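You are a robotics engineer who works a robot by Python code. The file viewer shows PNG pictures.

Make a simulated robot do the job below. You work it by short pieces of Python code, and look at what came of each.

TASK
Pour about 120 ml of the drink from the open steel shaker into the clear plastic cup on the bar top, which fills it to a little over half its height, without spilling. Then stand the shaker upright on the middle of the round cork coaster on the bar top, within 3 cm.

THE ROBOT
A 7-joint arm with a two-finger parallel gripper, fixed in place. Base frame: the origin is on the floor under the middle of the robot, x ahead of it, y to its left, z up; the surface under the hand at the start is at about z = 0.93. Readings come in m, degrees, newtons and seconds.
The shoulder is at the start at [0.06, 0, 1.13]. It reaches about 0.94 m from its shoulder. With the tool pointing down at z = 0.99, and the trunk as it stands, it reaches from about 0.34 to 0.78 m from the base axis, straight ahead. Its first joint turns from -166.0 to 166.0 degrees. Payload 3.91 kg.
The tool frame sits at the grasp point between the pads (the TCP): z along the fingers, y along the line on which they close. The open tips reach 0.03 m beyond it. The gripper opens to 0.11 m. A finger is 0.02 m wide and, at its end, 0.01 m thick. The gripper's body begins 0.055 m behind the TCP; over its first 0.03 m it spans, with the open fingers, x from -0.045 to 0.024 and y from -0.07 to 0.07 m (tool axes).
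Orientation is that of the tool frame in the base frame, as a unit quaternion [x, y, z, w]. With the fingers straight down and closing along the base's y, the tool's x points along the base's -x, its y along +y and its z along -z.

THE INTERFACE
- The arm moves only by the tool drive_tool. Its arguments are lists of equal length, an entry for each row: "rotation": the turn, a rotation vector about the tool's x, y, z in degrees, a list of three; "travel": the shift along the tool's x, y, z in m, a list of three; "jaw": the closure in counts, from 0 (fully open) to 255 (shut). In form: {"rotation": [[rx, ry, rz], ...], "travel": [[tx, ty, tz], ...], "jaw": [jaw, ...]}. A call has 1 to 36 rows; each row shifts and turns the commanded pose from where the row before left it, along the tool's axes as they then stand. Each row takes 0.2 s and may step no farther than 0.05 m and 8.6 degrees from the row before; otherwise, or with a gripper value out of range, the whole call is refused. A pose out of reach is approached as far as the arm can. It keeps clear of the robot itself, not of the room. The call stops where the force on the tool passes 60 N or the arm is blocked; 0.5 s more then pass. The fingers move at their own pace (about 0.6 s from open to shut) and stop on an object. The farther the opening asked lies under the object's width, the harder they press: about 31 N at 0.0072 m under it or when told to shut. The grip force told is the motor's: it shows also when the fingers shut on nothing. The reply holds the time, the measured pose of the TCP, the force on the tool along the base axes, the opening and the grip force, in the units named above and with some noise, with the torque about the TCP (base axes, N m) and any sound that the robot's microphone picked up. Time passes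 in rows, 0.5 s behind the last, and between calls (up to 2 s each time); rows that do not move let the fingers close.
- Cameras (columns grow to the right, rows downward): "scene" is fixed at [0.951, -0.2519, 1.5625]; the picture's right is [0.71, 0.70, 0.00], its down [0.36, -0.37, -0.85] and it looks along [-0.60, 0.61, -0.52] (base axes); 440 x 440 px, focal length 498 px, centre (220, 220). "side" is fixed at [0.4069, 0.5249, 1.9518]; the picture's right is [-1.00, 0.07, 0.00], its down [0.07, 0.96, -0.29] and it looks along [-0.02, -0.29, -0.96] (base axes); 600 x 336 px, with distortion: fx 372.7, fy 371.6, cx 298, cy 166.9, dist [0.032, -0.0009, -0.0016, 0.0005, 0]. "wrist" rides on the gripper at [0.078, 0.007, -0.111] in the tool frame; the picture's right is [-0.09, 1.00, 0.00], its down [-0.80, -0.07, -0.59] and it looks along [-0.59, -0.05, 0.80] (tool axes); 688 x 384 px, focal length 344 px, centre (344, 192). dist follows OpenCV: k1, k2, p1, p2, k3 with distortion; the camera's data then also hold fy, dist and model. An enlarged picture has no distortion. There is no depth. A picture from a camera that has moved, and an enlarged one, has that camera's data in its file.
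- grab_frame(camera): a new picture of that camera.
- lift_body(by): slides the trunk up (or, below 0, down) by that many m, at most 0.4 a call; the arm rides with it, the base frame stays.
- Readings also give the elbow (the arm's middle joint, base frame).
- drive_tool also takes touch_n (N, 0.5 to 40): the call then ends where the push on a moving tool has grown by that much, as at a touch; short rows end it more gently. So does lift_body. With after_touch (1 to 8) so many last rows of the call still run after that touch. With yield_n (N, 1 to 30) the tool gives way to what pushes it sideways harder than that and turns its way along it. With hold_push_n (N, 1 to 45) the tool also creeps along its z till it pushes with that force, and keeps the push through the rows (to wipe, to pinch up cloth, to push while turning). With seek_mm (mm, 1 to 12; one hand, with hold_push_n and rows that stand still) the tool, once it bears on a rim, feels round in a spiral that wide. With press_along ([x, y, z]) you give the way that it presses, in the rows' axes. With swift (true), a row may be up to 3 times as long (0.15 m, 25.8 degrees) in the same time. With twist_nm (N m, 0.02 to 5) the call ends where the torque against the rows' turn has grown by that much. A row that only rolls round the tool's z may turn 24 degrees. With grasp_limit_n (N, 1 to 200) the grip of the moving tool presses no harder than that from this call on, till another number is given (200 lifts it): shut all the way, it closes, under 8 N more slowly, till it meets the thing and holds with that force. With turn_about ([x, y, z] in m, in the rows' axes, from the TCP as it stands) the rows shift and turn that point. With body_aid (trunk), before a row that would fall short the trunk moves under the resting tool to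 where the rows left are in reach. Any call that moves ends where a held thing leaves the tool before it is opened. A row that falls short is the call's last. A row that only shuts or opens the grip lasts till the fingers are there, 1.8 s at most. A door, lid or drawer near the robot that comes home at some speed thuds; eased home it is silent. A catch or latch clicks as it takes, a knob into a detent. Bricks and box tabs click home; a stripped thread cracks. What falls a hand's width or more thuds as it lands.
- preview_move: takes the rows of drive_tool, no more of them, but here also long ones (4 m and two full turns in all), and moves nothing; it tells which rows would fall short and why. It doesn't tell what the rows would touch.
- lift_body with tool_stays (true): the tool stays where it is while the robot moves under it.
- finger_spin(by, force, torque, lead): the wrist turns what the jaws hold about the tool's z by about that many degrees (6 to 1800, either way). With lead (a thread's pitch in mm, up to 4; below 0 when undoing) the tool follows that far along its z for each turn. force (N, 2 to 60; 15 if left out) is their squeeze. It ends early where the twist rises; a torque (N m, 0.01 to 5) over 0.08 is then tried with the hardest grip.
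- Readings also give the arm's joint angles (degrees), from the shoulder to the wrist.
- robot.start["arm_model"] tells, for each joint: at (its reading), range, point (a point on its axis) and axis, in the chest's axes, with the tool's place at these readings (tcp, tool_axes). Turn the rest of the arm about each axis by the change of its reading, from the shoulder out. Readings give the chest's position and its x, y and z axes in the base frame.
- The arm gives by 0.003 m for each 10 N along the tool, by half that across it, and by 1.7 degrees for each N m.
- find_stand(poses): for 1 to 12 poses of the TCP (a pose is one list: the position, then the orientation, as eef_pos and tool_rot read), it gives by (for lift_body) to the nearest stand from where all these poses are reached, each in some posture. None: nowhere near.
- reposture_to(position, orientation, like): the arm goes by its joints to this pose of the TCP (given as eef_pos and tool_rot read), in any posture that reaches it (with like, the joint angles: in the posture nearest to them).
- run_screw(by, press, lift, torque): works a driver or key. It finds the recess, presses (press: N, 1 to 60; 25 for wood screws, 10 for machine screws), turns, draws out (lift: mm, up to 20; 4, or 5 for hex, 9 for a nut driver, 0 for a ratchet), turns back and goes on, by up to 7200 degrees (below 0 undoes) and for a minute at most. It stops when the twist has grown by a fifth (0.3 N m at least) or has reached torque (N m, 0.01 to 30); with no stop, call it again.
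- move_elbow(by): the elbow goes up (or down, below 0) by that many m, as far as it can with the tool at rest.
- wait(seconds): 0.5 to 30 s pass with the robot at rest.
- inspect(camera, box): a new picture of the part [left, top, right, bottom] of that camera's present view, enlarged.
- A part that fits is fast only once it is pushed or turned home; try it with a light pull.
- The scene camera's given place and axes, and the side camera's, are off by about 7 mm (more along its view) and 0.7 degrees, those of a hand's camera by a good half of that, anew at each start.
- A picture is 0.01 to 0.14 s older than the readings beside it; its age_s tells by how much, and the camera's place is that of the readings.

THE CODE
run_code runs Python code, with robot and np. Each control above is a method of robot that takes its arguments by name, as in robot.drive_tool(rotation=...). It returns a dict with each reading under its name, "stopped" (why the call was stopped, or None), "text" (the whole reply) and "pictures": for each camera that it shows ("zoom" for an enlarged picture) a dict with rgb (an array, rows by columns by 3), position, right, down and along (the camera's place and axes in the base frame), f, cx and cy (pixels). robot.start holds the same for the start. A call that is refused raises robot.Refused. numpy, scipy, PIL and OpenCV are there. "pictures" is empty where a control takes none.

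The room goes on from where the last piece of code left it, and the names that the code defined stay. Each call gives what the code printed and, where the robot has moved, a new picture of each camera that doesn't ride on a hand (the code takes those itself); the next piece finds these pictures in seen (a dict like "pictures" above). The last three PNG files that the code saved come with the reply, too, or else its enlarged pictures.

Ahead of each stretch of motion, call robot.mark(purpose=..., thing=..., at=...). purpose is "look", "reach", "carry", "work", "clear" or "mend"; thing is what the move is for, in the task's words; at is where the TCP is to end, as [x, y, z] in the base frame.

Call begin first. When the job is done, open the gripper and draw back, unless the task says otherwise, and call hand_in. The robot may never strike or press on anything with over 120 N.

Request:
begin()

```text
The code runs in /workdir/runs/start0.
clock: 0.0
eef_pos: [0.2766, 0.3367, 1.2997]
tool_rot: [0.0, 1.0, 0.0, 0.0]
force: [0.3, 0.0, -0.2]
ft_torque: [0.02, 0.0, -0.02]
width: 0.1102
grip_force: 0.0
joint angles: [-61.9, 1.6, -4.8, 95.3, 0.1, 83.2, 57.1]
elbow: [0.0853, 0.0402, 1.5099]
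trunk travel left (down, up): [-0.575, 0.035]
chest position: [-0.0003, -0.0, 1.13]
chest axes: [[1.0, 0.0, 0.0], [0.0, 1.0, -0.0002], [0.0, 0.0002, 1.0]]
at 0 s; pictures: scene, side
```

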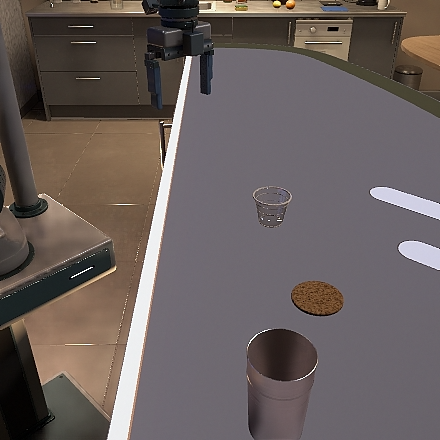

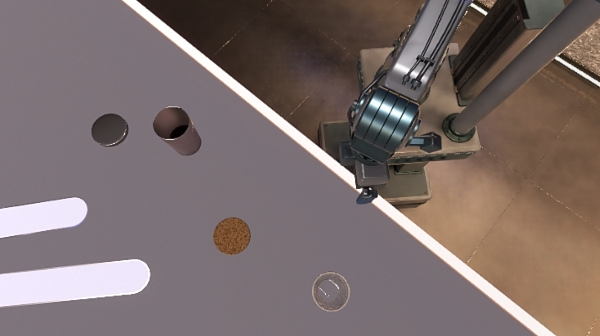

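```python
import json
from PIL import Image
print({k:(v if k not in('pictures',) else list(v.keys())) for k,v in robot.start.items()})
for c,p in robot.start['pictures'].items():
    print(c,{k:v for k,v in p.items() if k!='rgb'})
def save(p,n): Image.fromarray(p['rgb']).save(n)
z1=robot.inspect(camera='scene',box=[220,310,350,440]); save(z1['pictures']['zoom'],'a.png')
z2=robot.inspect(camera='scene',box=[235,170,310,245]); save(z2['pictures']['zoom'],'b.png')
z3=robot.inspect(camera='side',box=[135,90,215,170]); save(z3['pictures']['zoom'],'c.png')
for z in(z1,z2,z3): print({k:v for k,v in z['pictures']['zoom'].items() if k!='rgb'},z['pictures']['zoom']['rgb'].shape)
```

```text
{'stopped': None, 'text': 'clock: 0.0\neef_pos: [0.2766, 0.3367, 1.2997]\ntool_rot: [0.0, 1.0, 0.0, 0.0]\nforce: [0.3, 0.0, -0.2]\nft_torque: [0.02, 0.0, -0.02]\nwidth: 0.1102\ngrip_force: 0.0\njoint angles: [-61.9, 1.6, -4.8, 95.3, 0.1, 83.2, 57.1]\nelbow: [0.0853, 0.0402, 1.5099]\ntrunk travel left (down, up): [-0.575, 0.035]\nchest position: [-0.0003, -0.0, 1.13]\nchest axes: [[1.0, 0.0, 0.0], [0.0, 1.0, -0.0002], [0.0, 0.0002, 1.0]]', 'clock': 0.0, 'eef_pos': [0.2766, 0.3367, 1.2997], 'tool_rot': [0.0, 1.0, 0.0, 0.0], 'force': [0.3, 0.0, -0.2], 'ft_torque': [0.02, 0.0, -0.02], 'width': 0.1102, 'grip_force': 0.0, 'joint angles': [-61.9, 1.6, -4.8, 95.3, 0.1, 83.2, 57.1], 'elbow': [0.0853, 0.0402, 1.5099], 'trunk travel left (down, up)': [-0.575, 0.035], 'chest position': [-0.0003, -0.0, 1.13], 'chest axes': [[1.0, 0.0, 0.0], [0.0, 1.0, -0.0002], [0.0, 0.0002, 1.0]], 'pictures': ['scene', 'wrist', 'side'], 'arm_model': {'at': [-61.93, 1.57, -4.79, 95.26, 0.12, 83.18, 57.12], 'range': [[-164.0, 164.0], [-84.0, 118.0], [-147.0, 147.0], [2.0, 147.0], [-164.0, 164.0], [-115.0, 115.0], [-172.0, 172.0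]], 'point': [[0.06, -0.0002, -0.1599], [0.06, -0.0002, 0.0001], [0.0615, 0.0025, 0.114], [0.0854, 0.0407, 0.3789], [0.1481, 0.1379, 0.4031], [0.2764, 0.3364, 0.3749], [0.2764, 0.3364, 0.3049]], 'axis': [[0.0, 0.0002, -1.0], [-0.8824, 0.4705, 0.0001], [0.0129, 0.024, 0.9996], [-0.8401, 0.5425, -0.0022], [0.5389, 0.834, -0.1186], [-0.8399, 0.5427, -0.0001], [0.0001, 0.0001, -1.0]], 'slides': [False, False, False, False, False, False, False], 'tcp': [0.2764, 0.3364, 0.1699], 'tool_axes': [[-1.0, -0.0001, -0.0001], [-0.0001, 1.0, 0.0001], [0.0001, 0.0001, -1.0]]}}
scene {'position': array([ 0.951 , -0.2519,  1.5625]), 'right': array([0.7129, 0.7013, 0.    ]), 'down': array([ 0.3643, -0.3703, -0.8545]), 'along': array([-0.5992,  0.6091, -0.5195]), 'f': 498.3, 'cx': 220.0, 'cy': 220.0, 'age_s': 0.015}
wrist {'position': array([0.1978, 0.3436, 1.4108]), 'right': array([ 8.810e-02,  9.961e-01, -1.000e-04]), 'down': array([ 0.8012, -0.0708,  0.5942]), 'along': array([ 0.5919, -0.0524, -0.8043]), 'f': 344.4, 'cx': 344.0, 'cy': 192.0, 'age_s': 0.023}
side {'position': array([0.4069, 0.5249, 1.9518]), 'right': array([-0.9974,  0.0716,  0.    ]), 'down': array([ 0.0686,  0.9556, -0.2865]), 'along': array([-0.0205, -0.2858, -0.9581]), 'f': 372.7, 'cx': 298.0, 'cy': 166.9, 'fy': 371.6, 'dist': array([ 0.032 , -0.0009, -0.0016,  0.0005,  0.    ]), 'model': 'radial', 'age_s': 0.02}
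{'position': array([ 0.951 , -0.2519,  1.5625]), 'right': array([0.7129, 0.7013, 0.    ]), 'down': array([ 0.3643, -0.3703, -0.8545]), 'along': array([-0.5992,  0.6091, -0.5195]), 'f': 1686.5, 'cx': 0.0, 'cy': -304.6, 'age_s': 0.015} (440, 440, 3)
{'position': array([ 0.951 , -0.2519,  1.5625]), 'right': array([0.7129, 0.7013, 0.    ]), 'down': array([ 0.3643, -0.3703, -0.8545]), 'along': array([-0.5992,  0.6091, -0.5195]), 'f': 2923.3, 'cx': -88.0, 'cy': 293.3, 'age_s': 0.015} (440, 440, 3)
{'position': array([0.4069, 0.5249, 1.9518]), 'right': array([-0.9974,  0.0716,  0.    ]), 'down': array([ 0.0686,  0.9556, -0.2865]), 'along': array([-0.0205, -0.2858, -0.9581]), 'f': 1546.9, 'cx': 808.1, 'cy': 318.6, 'age_s': 0.02} (332, 600, 3)
at 0 s; pictures: a.png, b.png, c.png
```

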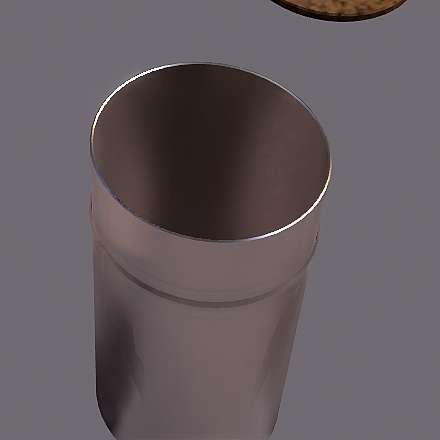

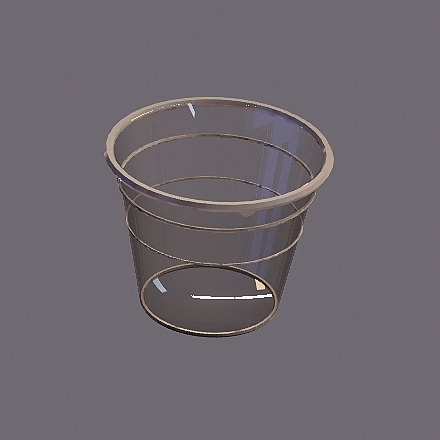

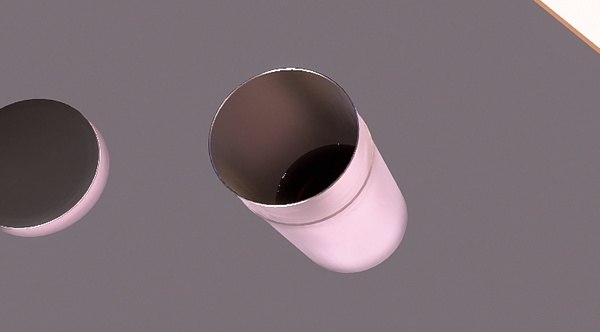

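```python
z4=robot.inspect(camera='side',box=[300,268,366,316]); save(z4['pictures']['zoom'],'a.png')
z5=robot.inspect(camera='side',box=[200,212,266,260]); save(z5['pictures']['zoom'],'b.png')
w0=robot.grab_frame(camera='wrist'); save(w0['pictures']['wrist'],'c.png')
z6=robot.inspect(camera='scene',box=[280,260,355,335])
for z in(z4,z5,z6): print({k:v for k,v in z['pictures']['zoom'].items() if k!='rgb'},z['pictures']['zoom']['rgb'].shape)
```

```text
{'position': array([0.4069, 0.5249, 1.9518]), 'right': array([-0.9974,  0.0716,  0.    ]), 'down': array([ 0.0686,  0.9556, -0.2865]), 'along': array([-0.0205, -0.2858, -0.9581]), 'f': 2580.8, 'cx': 58.3, 'cy': -700.6, 'age_s': 0.02} (332, 600, 3)
{'position': array([0.4069, 0.5249, 1.9518]), 'right': array([-0.9974,  0.0716,  0.    ]), 'down': array([ 0.0686,  0.9556, -0.2865]), 'along': array([-0.0205, -0.2858, -0.9581]), 'f': 2572.0, 'cx': 747.7, 'cy': -311.8, 'age_s': 0.02} (332, 600, 3)
{'position': array([ 0.951 , -0.2519,  1.5625]), 'right': array([0.7129, 0.7013, 0.    ]), 'down': array([ 0.3643, -0.3703, -0.8545]), 'along': array([-0.5992,  0.6091, -0.5195]), 'f': 2923.3, 'cx': -352.0, 'cy': -234.7, 'age_s': 0.015} (440, 440, 3)
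at 0 s; pictures: a.png, b.png, c.png
```

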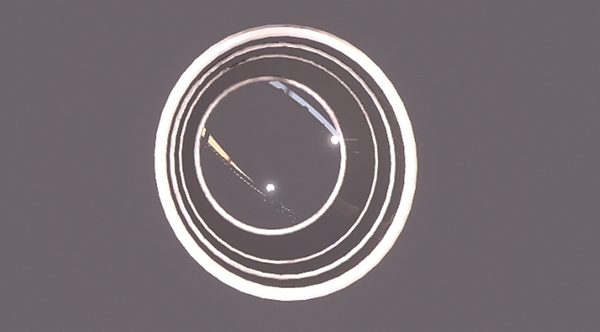

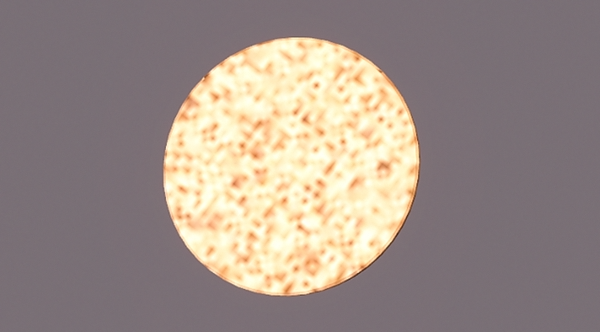

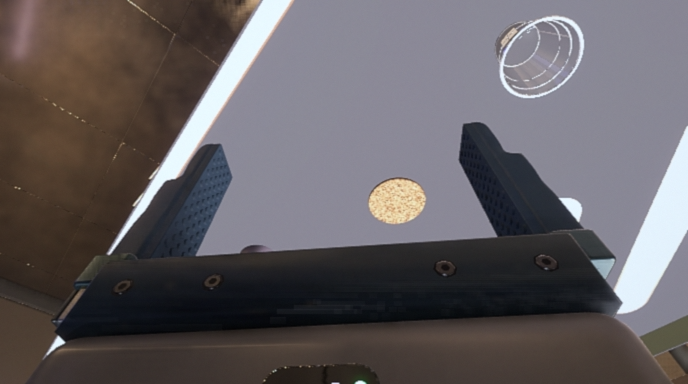

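```python
z7=robot.inspect(camera='wrist',box=[450,5,630,105]); save(z7['pictures']['zoom'],'a.png')
z8=robot.inspect(camera='wrist',box=[335,165,460,235]); save(z8['pictures']['zoom'],'b.png')
save(z6['pictures']['zoom'],'c.png')
for z in(z7,z8): print({k:v for k,v in z['pictures']['zoom'].items() if k!='rgb'},z['pictures']['zoom']['rgb'].shape)
Z={i:z['pictures']['zoom'] for i,z in enumerate([z1,z2,z3,z4,z5,z6,z7,z8],1)}
def ray(p,u,v):
    d=np.array(p['along'])+np.array(p['right'])*(u-p['cx'])/p['f']+np.array(p['down'])*(v-p['cy'])/p.get('fy',p['f'])
    return np.array(p['position']),d/np.linalg.norm(d)
def proj(p,X):
    X=np.atleast_2d(X)-np.array(p['position'])
    z=X@p['along']
    return np.c_[p['cx']+p['f']*(X@p['right'])/z,p['cy']+p.get('fy',p['f'])*(X@p['down'])/z]
def tri(rays):
    A=np.zeros((3,3));b=np.zeros(3)
    for o,d in rays:
        M=np.eye(3)-np.outer(d,d);A+=M;b+=M@o
    X=np.linalg.solve(A,b)
    return X,[np.linalg.norm(np.cross(X-o,d)) for o,d in rays]
def onz(p,u,v,z):
    o,d=ray(p,u,v);return o+d*(z-o[2])/d[2]
print('shaker rim',tri([ray(Z[1],211,150),ray(Z[3],284,137)]))
print('cup rim',tri([ray(Z[2],220,152),ray(Z[4],286,163)]))
print('cup base',tri([ray(Z[2],209,299),ray(Z[4],270,154)]))
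```

```text
{'position': array([0.1978, 0.3436, 1.4108]), 'right': array([ 8.810e-02,  9.961e-01, -1.000e-04]), 'down': array([ 0.8012, -0.0708,  0.5942]), 'along': array([ 0.5919, -0.0524, -0.8043]), 'f': 1316.2, 'cx': -405.2, 'cy': 715.6, 'age_s': 0.023} (384, 688, 3)
{'position': array([0.1978, 0.3436, 1.4108]), 'right': array([ 8.810e-02,  9.961e-01, -1.000e-04]), 'down': array([ 0.8012, -0.0708,  0.5942]), 'along': array([ 0.5919, -0.0524, -0.8043]), 'f': 1889.0, 'cx': 50.5, 'cy': 148.1, 'age_s': 0.023} (384, 688, 3)
shaker rim (array([0.69314112, 0.12820406, 1.08772342]), [np.float64(0.0035611177828502585), np.float64(0.0035611177828501765)])
cup rim (array([0.32803281, 0.55909454, 1.01027705]), [np.float64(0.003032780195181283), np.float64(0.003032780195181253)])
cup base (array([0.32807015, 0.55802317, 0.94272362]), [np.float64(0.00315448857648569), np.float64(0.0031544885764855485)])
at 0 s; pictures: a.png, b.png, c.png
```

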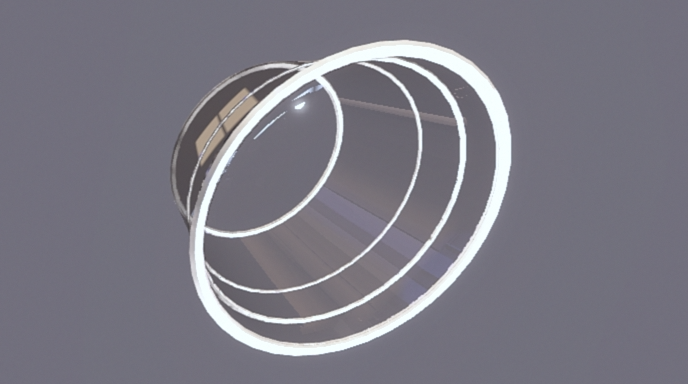

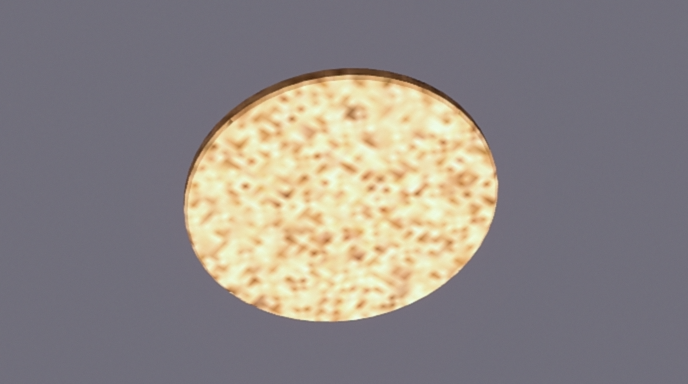

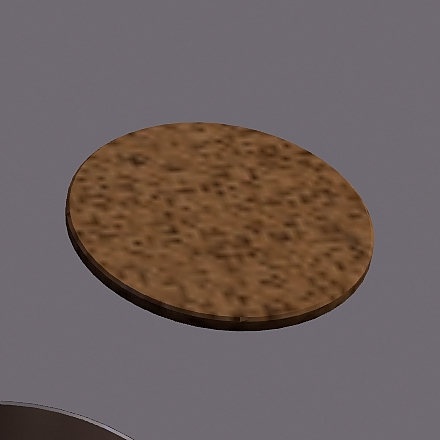

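```python
from scipy.optimize import least_squares
from scipy.spatial.transform import Rotation as Rot
th=np.linspace(0,2*np.pi,720)
def circ(c,r): return np.c_[c[0]+r*np.cos(th),c[1]+r*np.sin(th),np.full_like(th,c[2])]
def adj(p,e):
    R=Rot.from_rotvec(e[3:]).as_matrix();q=dict(p)
    q['position']=np.array(p['position'])+e[:3]
    for k in('right','down','along'): q[k]=R@np.array(p[k])
    return q
camof={1:0,2:0,6:0,3:1,4:1,5:1,7:2,8:2}
obs=[('cuprim',4,[154,417,25,302]),('cuprim',2,[105,334,97,209]),('cuprim',7,[190,511,40,356]),
('cupbase',4,[195,347,74,235]),('cupbase',2,[139,280,263,337]),('cupbase',7,[171,343,61,238]),
('coast',5,[164,418,37,294]),('coast',6,[68,374,122,321]),('coast',8,[186,498,74,321]),
('shrim',1,[90,332,62,241]),('shrim',3,[208,360,68,206]),('shbase',3,[None,408,None,273])]
def model(x):
    zt=x[0]
    return dict(cuprim=([x[1],x[2],x[3]],x[4]),cupbase=([x[1],x[2],zt+0.002],x[5]),coast=([x[6],x[7],zt+0.005],x[8]),shrim=([x[9],x[10],x[11]],x[12]),shbase=([x[9],x[10],zt+0.003],x[13]))
def res(x):
    m=model(x);E=x[14:].reshape(3,6);r=[]
    for n,i,b in obs:
        uv=proj(adj(Z[i],E[camof[i]]),circ(*m[n]))
        bb=[uv[:,0].min(),uv[:,0].max(),uv[:,1].min(),uv[:,1].max()]
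        r+=[(a-c)/1.5 for a,c in zip(bb,b) if c is not None]
    for k,s in enumerate([1,1,.55]):
        r+=list(E[k,:3]/(0.005*s))+list(E[k,3:]/(np.radians(0.45)*s))
    r.append((x[0]-0.93)/0.005)
    return np.array(r)
x0=np.r_[0.93,.328,.559,1.01,.047,.03,.57,.38,.05,.693,.128,1.088,.044,.035,np.zeros(18)]
s=least_squares(res,x0,x_scale=0.01);x=s.x
print(np.round(x[:14],4));print(np.round(x[14:].reshape(3,6),4));print(np.round(s.fun,1))
C=np.linalg.inv(s.jac.T@s.jac);print(np.round(np.sqrt(np.diag(C))[:14],4))
E=x[14:].reshape(3,6)
print(model(x))
print('lid',onz(adj(robot.start['pictures']['side'],E[1]),110,130,0.96))
for uv in [(124,0),(335,170),(550,335)]: print('edge',onz(adj(robot.start['pictures']['side'],E[1]),*uv,0.93))
```

```text
[0.9327 0.3276 0.56   1.0031 0.0456 0.0285 0.5729 0.4034 0.0493 0.6934
 0.129  1.0812 0.0454 0.039 ]
[[ 0.0059 -0.0009 -0.0016 -0.001  -0.0026  0.0012]
 [-0.0021 -0.0023 -0.0052  0.0022  0.0006 -0.0002]
 [-0.0012  0.001   0.0012  0.0007  0.0038 -0.0023]]
[ 0.3  0.2 -0.5 -0.5 -0.7  0.3  0.9 -0.2  0.4  0.6  0.2 -0.2 -0.8 -0.2
  0.3  0.3  0.6 -0.4 -0.2 -1.  -0.9  0.2  0.2 -0.2 -0.1  0.4  0.2  0.5
 -0.3  0.3  0.6 -0.  -0.1 -0.2  0.4 -0.6  0.4 -0.2 -0.4  0.3  0.4 -0.3
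 -0.4  0.3  0.2 -0.2  1.2 -0.2 -0.3 -0.1 -0.3  0.2 -0.4 -0.5 -1.   0.3
  0.1 -0.  -0.4  0.4  0.4  0.2  0.9 -0.5  0.5]
[0.0033 0.0027 0.0032 0.0031 0.0003 0.0002 0.0027 0.0029 0.0003 0.0029
 0.0028 0.0029 0.0003 0.001 ]
{'cuprim': ([np.float64(0.3275844115568153), np.float64(0.5599966214347462), np.float64(1.0030747134161118)], np.float64(0.04560092021905005)), 'cupbase': ([np.float64(0.3275844115568153), np.float64(0.5599966214347462), np.float64(0.9346985695506391)], np.float64(0.0284675168548114)), 'coast': ([np.float64(0.5728980458853052), np.float64(0.4033962699454981), np.float64(0.9376985695506391)], np.float64(0.04934510978815055)), 'shrim': ([np.float64(0.6933629868912194), np.float64(0.1289589477561266), np.float64(1.081246978746115)], np.float64(0.04542774059169189)), 'shbase': ([np.float64(0.6933629868912194), np.float64(0.1289589477561266), np.float64(0.9356985695506391)], np.float64(0.039003315255113434))}
lid [0.90839761 0.08280693 0.96      ]
edge [ 0.91066826 -0.39061215  0.93      ]
edge [0.278281   0.23840805 0.93      ]
edge [-0.21672226  0.70719735  0.93      ]
at 0 s; pictures: none, as the robot has not moved
```

```python
import cv2
z9=robot.inspect(camera='side',box=[145,102,215,158]);Z[9]=z9['pictures']['zoom'];camof[9]=1
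def overlay(p,curves,name,scale=2,gamma=1.0):
    im=(255*(p['rgb']/255.)**gamma).astype(np.uint8)
    im=cv2.resize(im,None,fx=scale,fy=scale,interpolation=cv2.INTER_CUBIC)
    for X,col in curves:
        uv=(proj(p,X)+0.0)*scale
        for u,v in uv[::8]:
            cv2.circle(im,(int(round(u)),int(round(v))),1,col,-1)
    Image.fromarray(im).save(name)
SH=np.array([x[9],x[10]]);CUP=np.array([x[1],x[2]]);CO=np.array([x[6],x[7]]);ZT=x[0]
overlay(adj(Z[9],E[1]),[],'a.png',gamma=0.6)
overlay(adj(Z[9],E[1]),[(circ([*SH,x[11]],x[12]),(0,255,0)),(circ([*SH,ZT+.003],.039),(0,255,0)),(circ([*SH,ZT+.04],.0395),(255,0,0)),(circ([*SH,ZT+.06],.0405),(255,255,0))],'b.png',gamma=.6)
overlay(adj(Z[1],E[0]),[(circ([*SH,x[11]],x[12]),(0,255,0)),(circ([*SH,ZT+.003],.039),(0,255,0)),(circ([*SH,ZT+.06],.0415),(255,255,0)),(circ([*SH,ZT+.12],.0445),(255,0,0))],'c.png',gamma=.8)
```

```text
at 0 s; pictures: a.png, b.png, c.png
```

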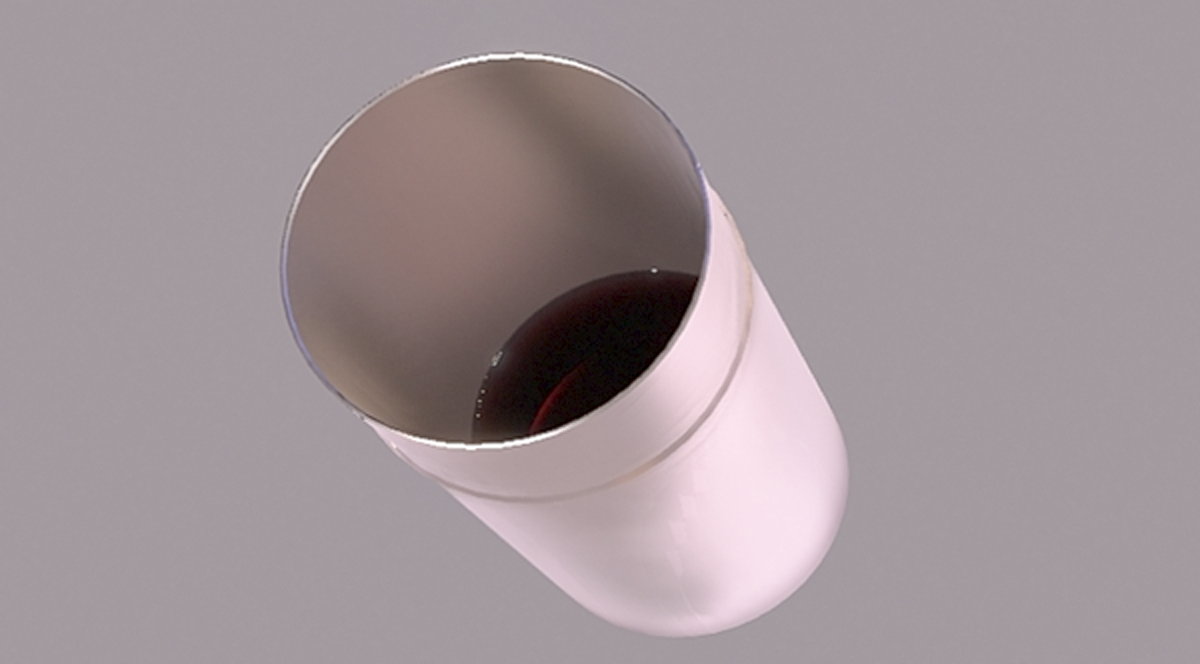

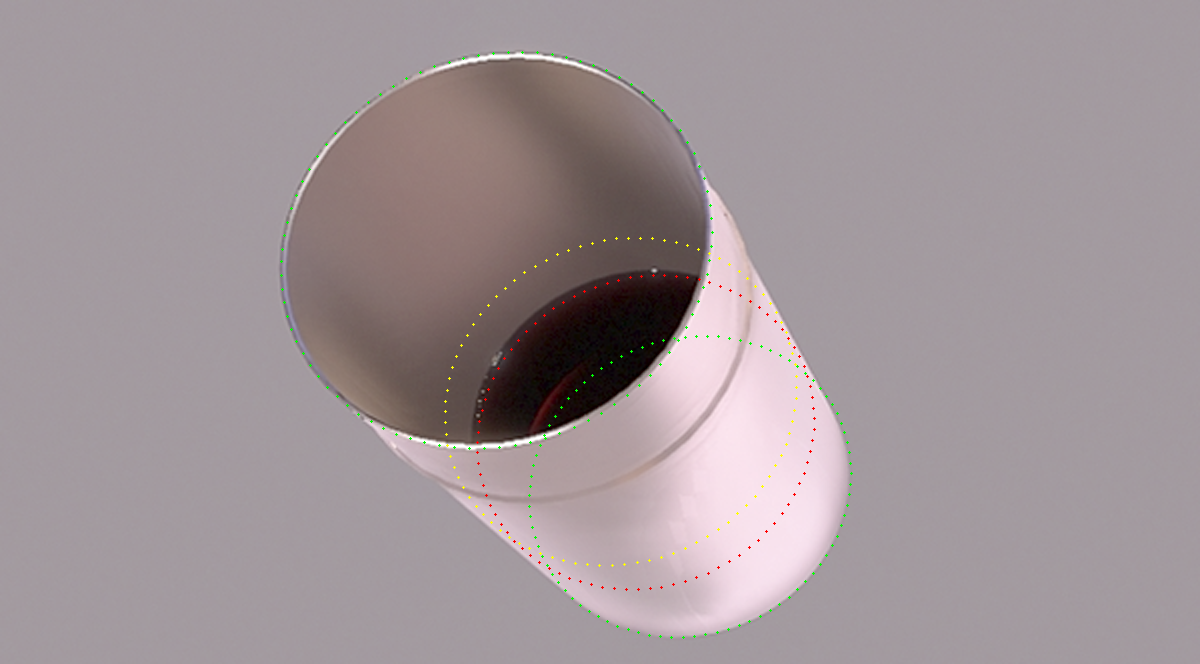

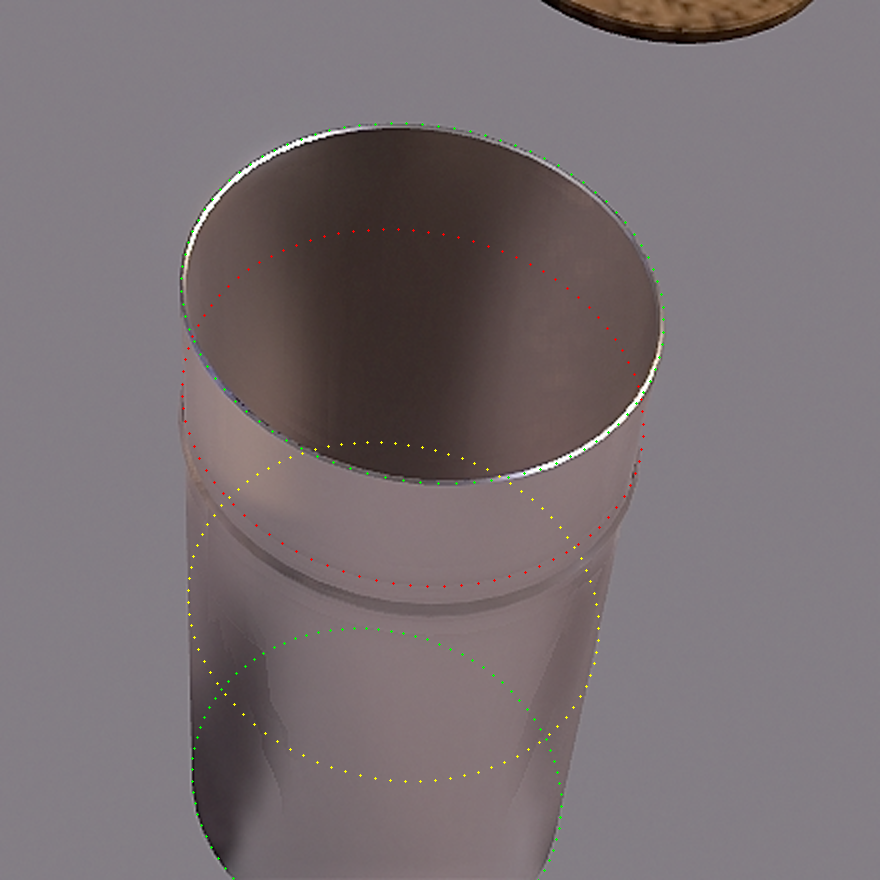

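```python
zz=robot.inspect(camera='scene',box=[120,0,240,120]); save(zz['pictures']['zoom'],'a.png')
AM=robot.start['arm_model']
def fk(q,chest=np.array([0,0,1.13])):
    R=np.eye(3);t=np.zeros(3);pts=[]
    for i in range(7):
        p=np.array(AM['point'][i]);a=np.array(AM['axis'][i]);a=a/np.linalg.norm(a)
        pts.append(R@p+t+chest)
        Ri=Rot.from_rotvec(a*np.radians(q[i]-AM['at'][i])).as_matrix()
        t=t+R@(p-Ri@p);R=R@Ri
    return R@np.array(AM['tcp'])+t+chest,R@np.array(AM['tool_axes']).T,np.array(pts)
def toolR(az,pitch,up=True):
    a,p=np.radians([az,pitch])
    z=np.array([np.cos(a)*np.cos(p),np.sin(a)*np.cos(p),-np.sin(p)])
    xx=np.array([np.cos(a)*np.sin(p),np.sin(a)*np.sin(p),np.cos(p)])*(1 if up else -1)
    return np.c_[xx,np.cross(z,xx),z]
def rows_from(P0,R0,poses):
    rot=[];tr=[]
    for P,R in poses:
        tr.append((R0.T@(P-P0)).tolist());rot.append(np.degrees(Rot.from_matrix(R0.T@R).as_rotvec()).tolist())
        P0,R0=P,R
    return rot,tr
lim=np.array(AM['range'])
def ikpath(q,poses):
    q=np.array(q,float);out=[]
    for P,R in poses:
        q0=q.copy()
        def f(q):
            p,r,_=fk(q)
            return np.r_[(p-P)*1000,Rot.from_matrix(r@R.T).as_rotvec()*300,(q-q0)*0.02]
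        s=least_squares(f,np.clip(q,lim[:,0]+.01,lim[:,1]-.01),bounds=(lim[:,0],lim[:,1]));q=s.x
        out.append((q.copy(),np.linalg.norm(s.fun[:6])))
    return out
P0=np.array(robot.start['eef_pos']);R0=Rot.from_quat(robot.start['tool_rot']).as_matrix()
def interp(Pa,Ra,Pb,Rb,n):
    rv=Rot.from_matrix(Ra.T@Rb).as_rotvec()
    return [(Pa+(Pb-Pa)*s,Ra@Rot.from_rotvec(rv*s).as_matrix()) for s in np.linspace(0,1,n+1)[1:]]
np.set_printoptions(suppress=True,linewidth=160)
for az,up in[(40,True),(55,True),(-20,True),(15,False)]:
    Rg=toolR(az,15,up);Pg=np.r_[SH,ZT+.075];Pp=Pg-0.1*Rg[:,2]
    ps=interp(P0,R0,Pp,Rg,24)+interp(Pp,Rg,Pg,Rg,4)
    o=ikpath(AM['at'],ps)
    print(az,up,np.round(o[-1][0]),np.round(o[-5][0]),max(e for _,e in o))
    rot,tr=rows_from(P0,R0,ps)
    r=robot.preview_move(rotation=rot,travel=tr,jaw=[0]*len(rot));print(r['text'])
```

```text
40 True [-15.  49. -19. 109. 136.  66.  28.] [-11.  41. -23. 123. 129.  74.  25.] 0.0017139758846511125
every row is in reach
55 True [ -9.  51. -18. 100. 117.  72.  33.] [ -4.  45. -22. 110. 110.  80.  31.] 0.0011676847529921328
every row is in reach
-20 True [ -38.   49.  -18.  107. -125.   49.  -12.] [ -47.   40.  -16.  121. -119.   55.  -12.] 0.0016573726034486132
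every row is in reach
15 False [  45.  118.  102.  115. -164.   60.   51.] [  54.  118.  100.  134. -164.   70.   54.] 19.848083024680992
every row is in reach
at 0 s; pictures: scene, side, a.png
```

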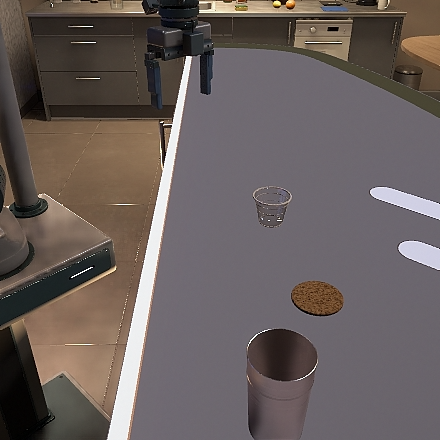

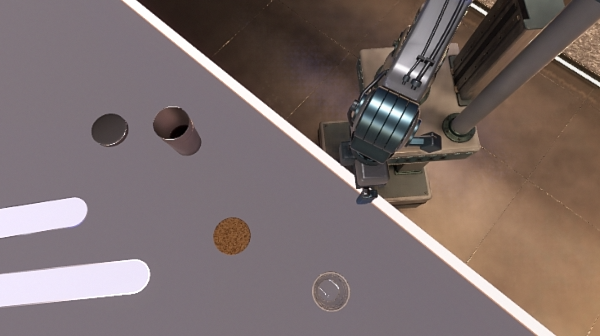

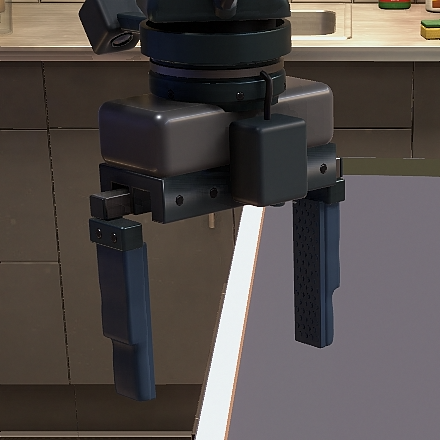

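```python
print(w0['text'])
# volume held at tilt
Hs=x[11]-ZT
def held(tilt,rb=0.038,rt=0.0444,hb=0.004,head=0):
    t=np.radians(tilt);h=np.linspace(hb,Hs,600);r=rb+(rt-rb)*h/Hs
    # liquid where h*cos - u*sin < Hs*cos - rt*sin + head ; u toward lip
    u0=((h-Hs)*np.cos(t)+rt*np.sin(t)-head)/np.sin(t);c=np.clip(u0/r,-1,1)
    A=r*r*(np.arccos(c)-c*np.sqrt(1-c*c));return np.trapezoid(A,h)*1e6
print([(t,round(held(t))) for t in range(60,88,2)])
hh=np.linspace(.004,.043,100);print('V0',np.trapezoid(np.pi*(0.038+.0064*hh/Hs)**2,hh)*1e6)
PITCH=15;AZG=38;HG=0.075;OFF=0.008
def hdir(az): return np.array([np.cos(np.radians(az)),np.sin(np.radians(az)),0])
Rg=toolR(AZG,PITCH);Pg=np.r_[SH,ZT+HG]-OFF*hdir(AZG)
Pp=Pg-0.095*hdir(AZG)+[0,0,0.015]
def bez(ps,s):
    ps=[np.array(p,float) for p in ps]
    while len(ps)>1: ps=[a+(b-a)*s for a,b in zip(ps[:-1],ps[1:])]
    return ps[0]
def ease(n,a=0.25):
    t=(np.arange(n)+.5)/n;v=np.minimum(1,np.minimum(t,1-t)/a);v=np.sin(v*np.pi/2);return np.cumsum(v)/v.sum()
def slerp(Ra,Rb,s): return Ra@Rot.from_rotvec(Rot.from_matrix(Ra.T@Rb).as_rotvec()*s).as_matrix()
ss=ease(26)
reach=[(bez([P0,P0+[0.12,-0.10,-0.03],Pp-0.07*hdir(AZG)+[0,0,0.05],Pp],s),slerp(R0,Rg,s)) for s in ss]
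hand=np.array([[sx,sy,sz] for sx in(-.01,.01) for sy in(-.068,-.055,.055,.068) for sz in(.03,0,-.03)]+[[sx,sy,sz] for sx in(-.045,.024) for sy in(-.07,0,.07) for sz in(-.055,-.11)]+[[.1,0,-.1],[.07,0,-.09]])
o=ikpath(AM['at'],reach)
for (P,R),(q,e) in zip(reach,o):
    W=hand@R.T+P;d=np.maximum(np.linalg.norm(W[:,:2]-SH,axis=1)-.046,W[:,2]-x[11]).min()
    print(np.round(P,3),np.round(q),round(e,2),round(d,3),round(W[:,2].min()-ZT,3),np.round(fk(q)[2][5],2))
rot,tr=rows_from(P0,R0,reach);print(np.linalg.norm(rot,axis=1).max(),np.linalg.norm(tr,axis=1).max())
# shaker pose -> tool pose
bT=Rg.T@(np.r_[SH,ZT]-Pg)
def pourpose(az,tilt,lip):
    d=hdir(az+90);Rt=Rot.from_rotvec(-hdir(az)*np.radians(tilt)).as_matrix()
    base=lip-Rt@(np.array([0,0,Hs])+0.045*d);R=Rt@toolR(az,PITCH)
    return base-R@bT,R
qg=ikpath(o[-1][0],interp(Pp,Rg,Pg,Rg,3))[-1][0];print('grasp',np.round(qg))
for az in(65,75,85):
    lip=np.r_[CUP,x[3]+.02]-0.012*hdir(az+90)
    ps=interp(Pg,Rg,*pourpose(az,55,lip+[0,0,.02]),12)+[pourpose(az,t,lip) for t in(70,80,85)]
    oo=ikpath(qg,ps);print(az,[(np.round(q),round(e,1)) for q,e in oo[-4:]],np.round(ps[-2][0],3))
```

```text
taken
[(60, 348), (62, 316), (64, 283), (66, 251), (68, 219), (70, 188), (72, 158), (74, 129), (76, 103), (78, 78), (80, 55), (82, 35), (84, 18), (86, 5)]
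V0 186.50410605529422
[0.279 0.335 1.299] [-62.   1.  -5.  96.   1.  83.  57.] 0.0 0.348 0.336 [0.28 0.33 1.5 ]
[0.285 0.33  1.297] [-61.   1.  -6.  97.   2.  81.  57.] 0.0 0.34 0.332 [0.29 0.32 1.5 ]
[0.295 0.321 1.294] [-59.  -0.  -7.  98.   4.  79.  57.] 0.0 0.329 0.326 [0.3  0.31 1.5 ]
[0.308 0.309 1.289] [-57.  -1.  -9. 101.   7.  76.  57.] 0.0 0.315 0.317 [0.31 0.28 1.49]
[0.323 0.294 1.281] [-55.  -3. -12. 104.  10.  73.  56.] 0.0 0.3 0.306 [0.33 0.25 1.48]
[0.341 0.277 1.271] [-53.  -4. -15. 107.  14.  69.  54.] 0.0 0.284 0.292 [0.35 0.22 1.47]
[0.359 0.259 1.259] [-50.  -4. -18. 110.  19.  66.  52.] 0.0 0.256 0.277 [0.37 0.19 1.45]
[0.378 0.24  1.246] [-48.  -4. -21. 113.  24.  63.  48.] 0.0 0.229 0.261 [0.38 0.15 1.43]
[0.396 0.221 1.232] [-45.  -3. -24. 115.  30.  60.  44.] 0.0 0.213 0.244 [0.4  0.12 1.41]
[0.415 0.202 1.217] [-42.  -1. -28. 117.  37.  59.  39.] 0.0 0.195 0.228 [0.41 0.09 1.39]
[0.433 0.183 1.202] [-39.   1. -30. 119.  45.  58.  34.] 0.0 0.17 0.211 [0.42 0.06 1.36]
[0.451 0.165 1.185] [-36.   4. -32. 121.  52.  58.  29.] 0.0 0.145 0.194 [0.43 0.03 1.34]
[0.469 0.147 1.169] [-32.   8. -34. 122.  60.  60.  24.] 0.0 0.119 0.178 [0.44 0.01 1.31]
[0.486 0.131 1.152] [-28.  12. -35. 123.  68.  62.  20.] 0.0 0.095 0.163 [ 0.45 -0.02  1.29]
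[0.503 0.115 1.135] [-25.  16. -35. 123.  75.  64.  17.] 0.0 0.073 0.148 [ 0.45 -0.04  1.26]
[0.519 0.101 1.119] [-22.  20. -34. 124.  82.  66.  15.] 0.0 0.056 0.134 [ 0.46 -0.06  1.23]
[0.534 0.089 1.103] [-19.  24. -33. 124.  89.  69.  14.] 0.0 0.045 0.121 [ 0.46 -0.07  1.21]
[0.549 0.079 1.088] [-16.  28. -32. 124.  95.  71.  14.] 0.0 0.037 0.109 [ 0.46 -0.08  1.18]
[0.563 0.07  1.073] [-14.  31. -31. 124. 101.  72.  15.] 0.0 0.036 0.099 [ 0.46 -0.09  1.16]
[0.575 0.064 1.06 ] [-12.  34. -29. 124. 107.  74.  16.] 0.0 0.039 0.09 [ 0.46 -0.09  1.14]
[0.587 0.061 1.048] [-11.  37. -28. 124. 114.  74.  17.] 0.0 0.041 0.08 [ 0.46 -0.09  1.12]
[0.596 0.06  1.038] [-11.  39. -26. 124. 119.  75.  19.] 0.0 0.043 0.071 [ 0.46 -0.08  1.1 ]
[0.603 0.061 1.031] [-11.  40. -24. 125. 125.  75.  20.] 0.0 0.044 0.066 [ 0.46 -0.07  1.09]
[0.608 0.063 1.026] [-11.  41. -23. 125. 129.  75.  21.] 0.0 0.045 0.063 [ 0.46 -0.06  1.08]
[0.611 0.065 1.024] [-11.  41. -22. 125. 131.  74.  22.] 0.0 0.044 0.061 [ 0.46 -0.06  1.08]
[0.612 0.066 1.023] [-11.  41. -22. 125. 132.  74.  22.] 0.0 0.044 0.061 [ 0.46 -0.06  1.08]
7.04644391470863 0.03052784175867776
grasp [-15.  48. -18. 111. 138.  65.  26.]
65 [(array([   1.,  118.,   91.,  121.,  164.,   67., -163.]), np.float64(42.4)), (array([   1.,  113.,   89.,  121.,  164.,   69., -172.]), np.float64(26.8)), (array([  -0.,  104.,   84.,  121.,  164.,   71., -172.]), np.float64(24.4)), (array([  -1.,  100.,   82.,  121.,  164.,   73., -172.]), np.float64(23.8))] [0.408 0.514 1.055]
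75 [(array([-46.,  43.,   6., 117., 164.,  61., -54.]), np.float64(13.0)), (array([ -15.,   57.,   44.,  118.,  164.,   61., -101.]), np.float64(18.0)), (array([  -7.,   67.,   58.,  118.,  164.,   62., -126.]), np.float64(18.1)), (array([  -4.,   72.,   64.,  119.,  164.,   62., -138.]), np.float64(17.0))] [0.415 0.528 1.055]
85 [(array([-60.,  45., -14., 113., 154.,  65., -37.]), np.float64(0.0)), (array([-64.,  47., -18., 113., 159.,  69., -51.]), np.float64(0.0)), (array([-67.,  46., -21., 114., 161.,  72., -60.]), np.float64(0.0)), (array([-69.,  46., -22., 115., 163.,  73., -64.]), np.float64(0.0))] [0.419 0.544 1.055]
at 0 s; pictures: none, as the robot has not moved
```

```python
AZG=-18
Rg=toolR(AZG,PITCH);Pg=np.r_[SH,ZT+HG]-OFF*hdir(AZG)
Pp=Pg-0.095*hdir(AZG)+[0,0,0.015]
ss=ease(28)
reach=[(bez([P0,P0+[0.08,-0.04,-0.04],Pp-0.08*hdir(AZG)+[0,0,0.04],Pp],s),slerp(R0,Rg,s)) for s in ss]
o=ikpath(AM['at'],reach)
for (P,R),(q,e) in zip(reach,o):
    W=hand@R.T+P;d=np.maximum(np.linalg.norm(W[:,:2]-SH,axis=1)-.046,W[:,2]-x[11]).min()
    print(np.round(P,3),np.round(q),round(e,2),round(d,3),round(W[:,2].min()-ZT,3),np.round(fk(q)[2][5],2))
rot,tr=rows_from(P0,R0,reach);print(np.linalg.norm(rot,axis=1).max(),np.linalg.norm(tr,axis=1).max())
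bT=Rg.T@(np.r_[SH,ZT]-Pg)
qg=ikpath(o[-1][0],interp(Pp,Rg,Pg,Rg,3))[-1][0];print('grasp',np.round(qg))
for az in(5,15,30):
    lip=np.r_[CUP,x[3]+.02]-0.012*hdir(az+90)
    Rc=toolR(5,PITCH);Pc=np.r_[CO,ZT+.005]-Rc@bT
    ps=interp(Pg,Rg,*pourpose(az,55,lip+[0,0,.02]),12)+[pourpose(az,t,lip) for t in(70,80,85)]
    ps2=interp(*ps[-1],Pc,Rc,10)+[(Pc-0.1*hdir(5)+[0,0,.03],Rc)]
    oo=ikpath(qg,ps+ps2);print(az,[(np.round(q),round(e,1)) for q,e in oo[11:15]+oo[-2:]],np.round(ps[-2][0],3))
    allp=reach[2::3]+[reach[-1],(Pg,Rg)]+ps[1::2]+ps[-1:]+ps2[1::2]+ps2[-1:]
    rot,tr=rows_from(P0,R0,allp)
    r=robot.preview_move(rotation=rot,travel=tr,jaw=[0]*len(rot));print(r['text'])
```

```text
[0.278 0.336 1.299] [-62.   2.  -5.  95.  -0.  84.  56.] 0.0 0.349 0.336 [0.28 0.34 1.5 ]
[0.281 0.334 1.297] [-62.   3.  -5.  94.  -1.  85.  54.] 0.0 0.344 0.332 [0.28 0.34 1.5 ]
[0.287 0.331 1.294] [-61.   4.  -5.  94.  -2.  86.  51.] 0.0 0.335 0.326 [0.29 0.35 1.5 ]
[0.295 0.327 1.288] [-61.   6.  -5.  93.  -3.  88.  46.] 0.0 0.324 0.317 [0.3  0.35 1.49]
[0.306 0.321 1.281] [-60.   7.  -5.  92.  -5.  90.  41.] 0.0 0.312 0.306 [0.31 0.36 1.48]
[0.318 0.314 1.272] [-60.   9.  -5.  92.  -8.  91.  35.] 0.0 0.298 0.292 [0.32 0.37 1.47]
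[0.331 0.306 1.261] [-59.  11.  -5.  92. -11.  92.  29.] 0.0 0.285 0.277 [0.33 0.38 1.45]
[0.346 0.298 1.249] [-58.  13.  -5.  92. -15.  92.  23.] 0.0 0.272 0.262 [0.34 0.38 1.44]
[0.36  0.289 1.235] [-58.  15.  -5.  93. -19.  92.  18.] 0.0 0.255 0.246 [0.34 0.38 1.42]
[0.375 0.28  1.222] [-57.  17.  -5.  94. -23.  91.  12.] 0.0 0.235 0.23 [0.35 0.39 1.39]
[0.391 0.271 1.207] [-57.  18.  -5.  96. -27.  89.   8.] 0.0 0.215 0.213 [0.36 0.39 1.37]
[0.406 0.262 1.192] [-56.  20.  -5.  98. -32.  87.   3.] 0.0 0.196 0.197 [0.36 0.39 1.35]
[0.422 0.252 1.177] [-56.  21.  -5. 100. -36.  84.  -1.] 0.0 0.178 0.182 [0.37 0.38 1.32]
[0.437 0.243 1.161] [-55.  23.  -6. 102. -41.  82.  -4.] 0.0 0.161 0.167 [0.37 0.38 1.3 ]
[0.453 0.234 1.146] [-55.  24.  -6. 104. -46.  79.  -7.] 0.0 0.145 0.153 [0.37 0.37 1.27]
[0.469 0.225 1.13 ] [-54.  26.  -7. 106. -52.  75.  -9.] 0.0 0.128 0.139 [0.38 0.37 1.25]
[0.484 0.216 1.115] [-54.  28.  -7. 109. -57.  72. -11.] 0.0 0.112 0.126 [0.38 0.36 1.22]
[0.499 0.207 1.101] [-53.  29.  -8. 111. -63.  69. -12.] 0.0 0.099 0.115 [0.38 0.34 1.2 ]
[0.514 0.199 1.087] [-53.  31.  -9. 113. -70.  66. -13.] 0.0 0.087 0.105 [0.39 0.33 1.18]
[0.529 0.191 1.074] [-52.  33. -10. 115. -77.  63. -13.] 0.0 0.076 0.096 [0.39 0.32 1.16]
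[0.542 0.184 1.062] [-52.  35. -12. 117. -85.  61. -12.] 0.0 0.068 0.088 [0.39 0.3  1.14]
[0.555 0.177 1.051] [-51.  36. -13. 119. -93.  59. -11.] 0.0 0.061 0.078 [0.39 0.28 1.12]
[0.567 0.172 1.041] [ -50.   38.  -14.  120. -101.   57.  -10.] 0.0 0.054 0.07 [0.4  0.27 1.1 ]
[0.577 0.168 1.034] [ -49.   39.  -15.  121. -108.   57.  -10.] 0.0 0.05 0.065 [0.4  0.25 1.09]
[0.585 0.164 1.029] [ -49.   40.  -16.  122. -114.   56.   -9.] 0.0 0.047 0.063 [0.4  0.24 1.08]
[0.591 0.162 1.025] [ -48.   41.  -17.  123. -119.   56.   -8.] 0.0 0.045 0.061 [0.41 0.23 1.08]
[0.594 0.161 1.023] [ -48.   41.  -17.  123. -122.   56.   -8.] 0.0 0.044 0.061 [0.41 0.22 1.08]
[0.595 0.161 1.023] [ -47.   41.  -17.  123. -123.   56.   -8.] 0.0 0.044 0.061 [0.41 0.22 1.08]
7.227709513594893 0.024004460091600156
grasp [ -39.   48.  -19.  110. -129.   49.   -9.]
5 [(array([-85.,  47.,  -3., 107., -85.,  80., -83.]), np.float64(0.0)), (array([-85.,  48.,  -4., 105., -85.,  84., -98.]), np.float64(0.0)), (array([ -86.,   48.,   -4.,  104.,  -85.,   86., -109.]), np.float64(0.0)), (array([ -86.,   48.,   -5.,  103.,  -85.,   87., -114.]), np.float64(0.0)), (array([ -56.,   47.,   -6.,  107., -123.,   55.,  -20.]), np.float64(0.0)), (array([ -63.,   38.,   -3.,  120., -116.,   62.,  -20.]), np.float64(0.0))] [0.328 0.467 1.055]
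every row is in reach
15 [(array([-85.,  44.,  -7., 113., -96.,  73., -78.]), np.float64(0.0)), (array([-86.,  46.,  -8., 111., -95.,  76., -93.]), np.float64(0.0)), (array([ -87.,   46.,   -9.,  110.,  -95.,   78., -103.]), np.float64(0.0)), (array([ -88.,   46.,   -9.,  110.,  -95.,   79., -109.]), np.float64(0.0)), (array([ -57.,   47.,   -7.,  107., -123.,   54.,  -19.]), np.float64(0.0)), (array([ -65.,   38.,   -4.,  120., -116.,   62.,  -19.]), np.float64(0.0))] [0.344 0.469 1.055]
every row is in reach
30 [(array([ -85.,   42.,  -13.,  120., -117.,   65.,  -68.]), np.float64(0.0)), (array([ -88.,   45.,  -15.,  119., -115.,   67.,  -82.]), np.float64(0.0)), (array([ -90.,   44.,  -17.,  118., -113.,   69.,  -92.]), np.float64(0.0)), (array([ -91.,   44.,  -18.,  118., -113.,   69.,  -98.]), np.float64(0.0)), (array([ -59.,   47.,  -10.,  107., -123.,   53.,  -18.]), np.float64(0.0)), (array([ -67.,   38.,   -7.,  120., -116.,   60.,  -19.]), np.float64(0.0))] [0.367 0.476 1.055]
every row is in reach
at 0 s; pictures: scene, side
```

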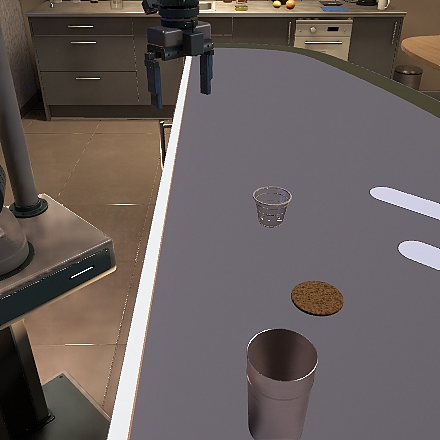

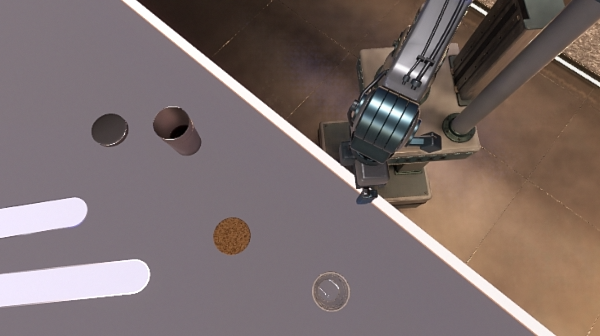

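```python
cmdP,cmdR=P0.copy(),R0.copy()
def go(poses,jaw,**kw):
    global cmdP,cmdR,last
    rot,tr=rows_from(cmdP,cmdR,poses)
    j=jaw if isinstance(jaw,list) else [jaw]*len(rot)
    r=robot.drive_tool(rotation=rot,travel=tr,jaw=j,**kw);last=r
    cmdP,cmdR=poses[-1][0].copy(),poses[-1][1].copy()
    Rm=Rot.from_quat(r['tool_rot']).as_matrix()
    print(r['text']);print('err',np.round(np.array(r['eef_pos'])-cmdP,4),np.round(np.degrees(Rot.from_matrix(Rm@cmdR.T).as_rotvec()),2),'stopped',r['stopped'])
    return r
robot.mark(purpose='reach',thing='steel shaker',at=Pg.tolist())
r=go(reach,0)
w1=robot.grab_frame(camera='wrist')['pictures']['wrist']
print({k:v for k,v in w1.items() if k!='rgb'})
shc=[(circ([*SH,x[11]],x[12]),(0,255,0)),(circ([*SH,ZT+.002],.039),(0,255,0)),(circ([*SH,ZT+.06],.0416),(255,255,0)),(circ([*SH,ZT+.115],.045),(255,0,0))]
overlay(w1,shc,'a.png')
```

```text
clock: 6.0
eef_pos: [0.5955, 0.1608, 1.0234]
tool_rot: [0.783, -0.124, 0.602, 0.097]
force: [-0.4, 0.4, 0.7]
ft_torque: [-0.01, 0.0, 0.03]
width: 0.1102
grip_force: 0.1
joint angles: [-48.2, 41.4, -18.3, 123.1, -122.7, 55.6, -7.7]
elbow: [0.2554, 0.2019, 1.3941]
joints allow a turn about the tool's z of: [240.0, -240.0]
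trunk travel left (down, up): [-0.575, 0.035]
chest position: [-0.0003, -0.0001, 1.1305]
chest axes: [[1.0, 0.0, 0.0], [0.0, 1.0, 0.0], [0.0, 0.0, 1.0]]
err [0.0001 0.     0.0007] [-0.18 -0.08 -0.11] stopped None
{'position': array([0.5093, 0.1818, 1.125 ]), 'right': array([-0.3285, -0.9408, -0.0834]), 'down': array([-0.7216,  0.3069, -0.6206]), 'along': array([ 0.6095, -0.1437, -0.7797]), 'f': 344.4, 'cx': 344.0, 'cy': 192.0, 'age_s': 0.018}
at 6 s; pictures: scene, side, a.png
```

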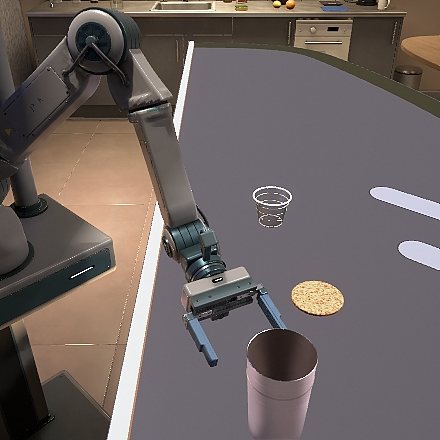

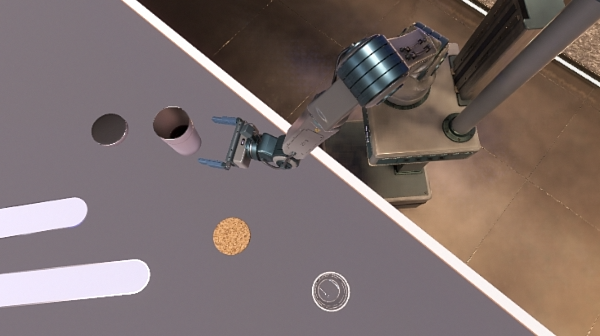

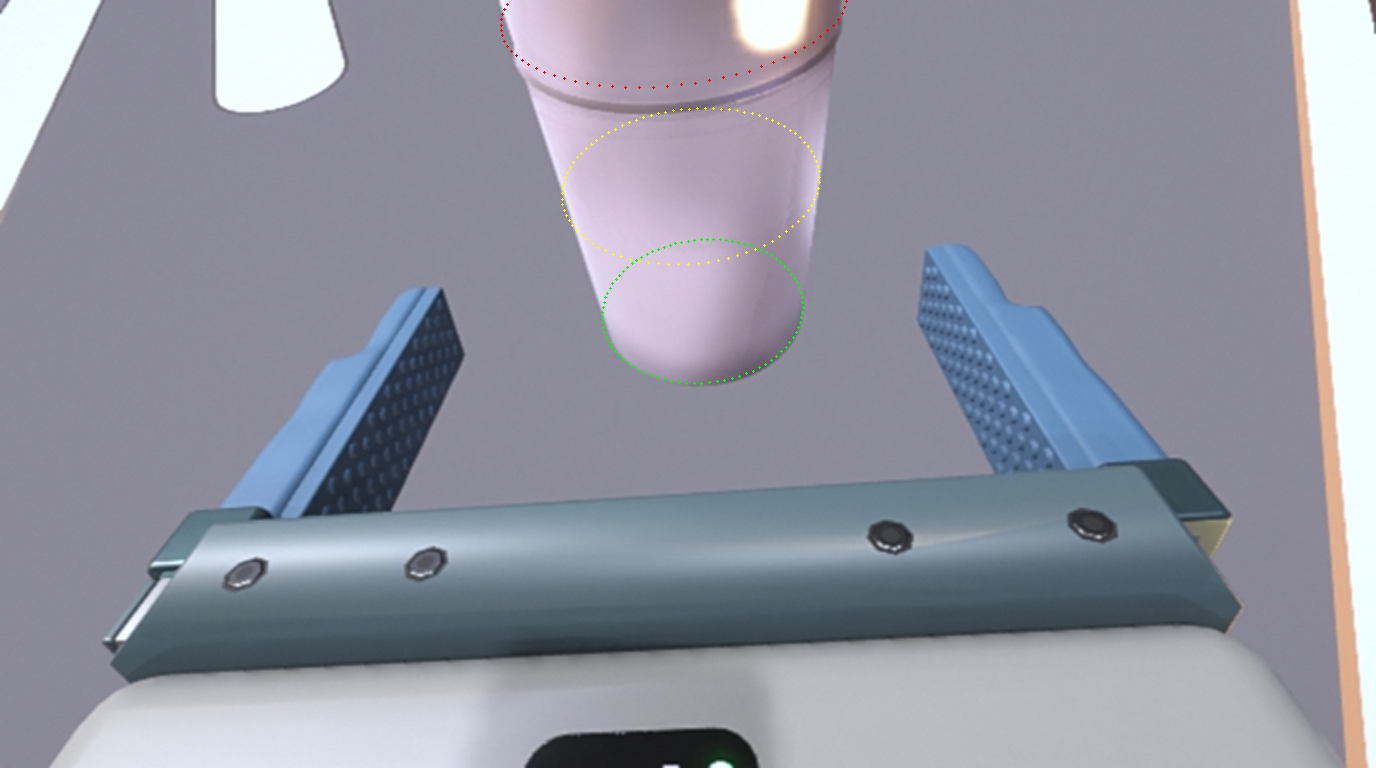

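```python
ps=[(bez([Pp,Pp+0.04*hdir(AZG)+[0,0,-0.015],Pg],s),Rg) for s in ease(8,0.4)]
r=go(ps+[(Pg,Rg)]*5,[0]*8+[25,50,75,100,100])
w2=robot.grab_frame(camera='wrist')['pictures']['wrist']
overlay(w2,shc,'a.png')
z=robot.inspect(camera='side',box=[140,95,260,180]);overlay(adj(z['pictures']['zoom'],E[1]),shc,'b.png')
```

```text
clock: 9.7
eef_pos: [0.6854, 0.131, 1.0074]
tool_rot: [0.783, -0.126, 0.602, 0.096]
force: [0.1, -0.5, 0.6]
mean force: [0.08, -0.32, 0.28]
ft_torque: [0.02, -0.04, -0.01]
width: 0.085
grip_force: 30.9
joint angles: [-39.5, 48.6, -20.0, 109.5, -128.6, 48.4, -8.5]
elbow: [0.3046, 0.186, 1.3523]
joints allow a turn about the tool's z of: [240.0, -230.0]
trunk travel left (down, up): [-0.575, 0.035]
chest position: [-0.0003, -0.0001, 1.1305]
chest axes: [[1.0, -0.0001, 0.0], [0.0001, 1.0, -0.0001], [0.0, 0.0001, 1.0]]
err [-0.0004 -0.0004 -0.0003] [ 0.04 -0.12 -0.22] stopped None
at 10 s; pictures: scene, side, a.png, b.png
```

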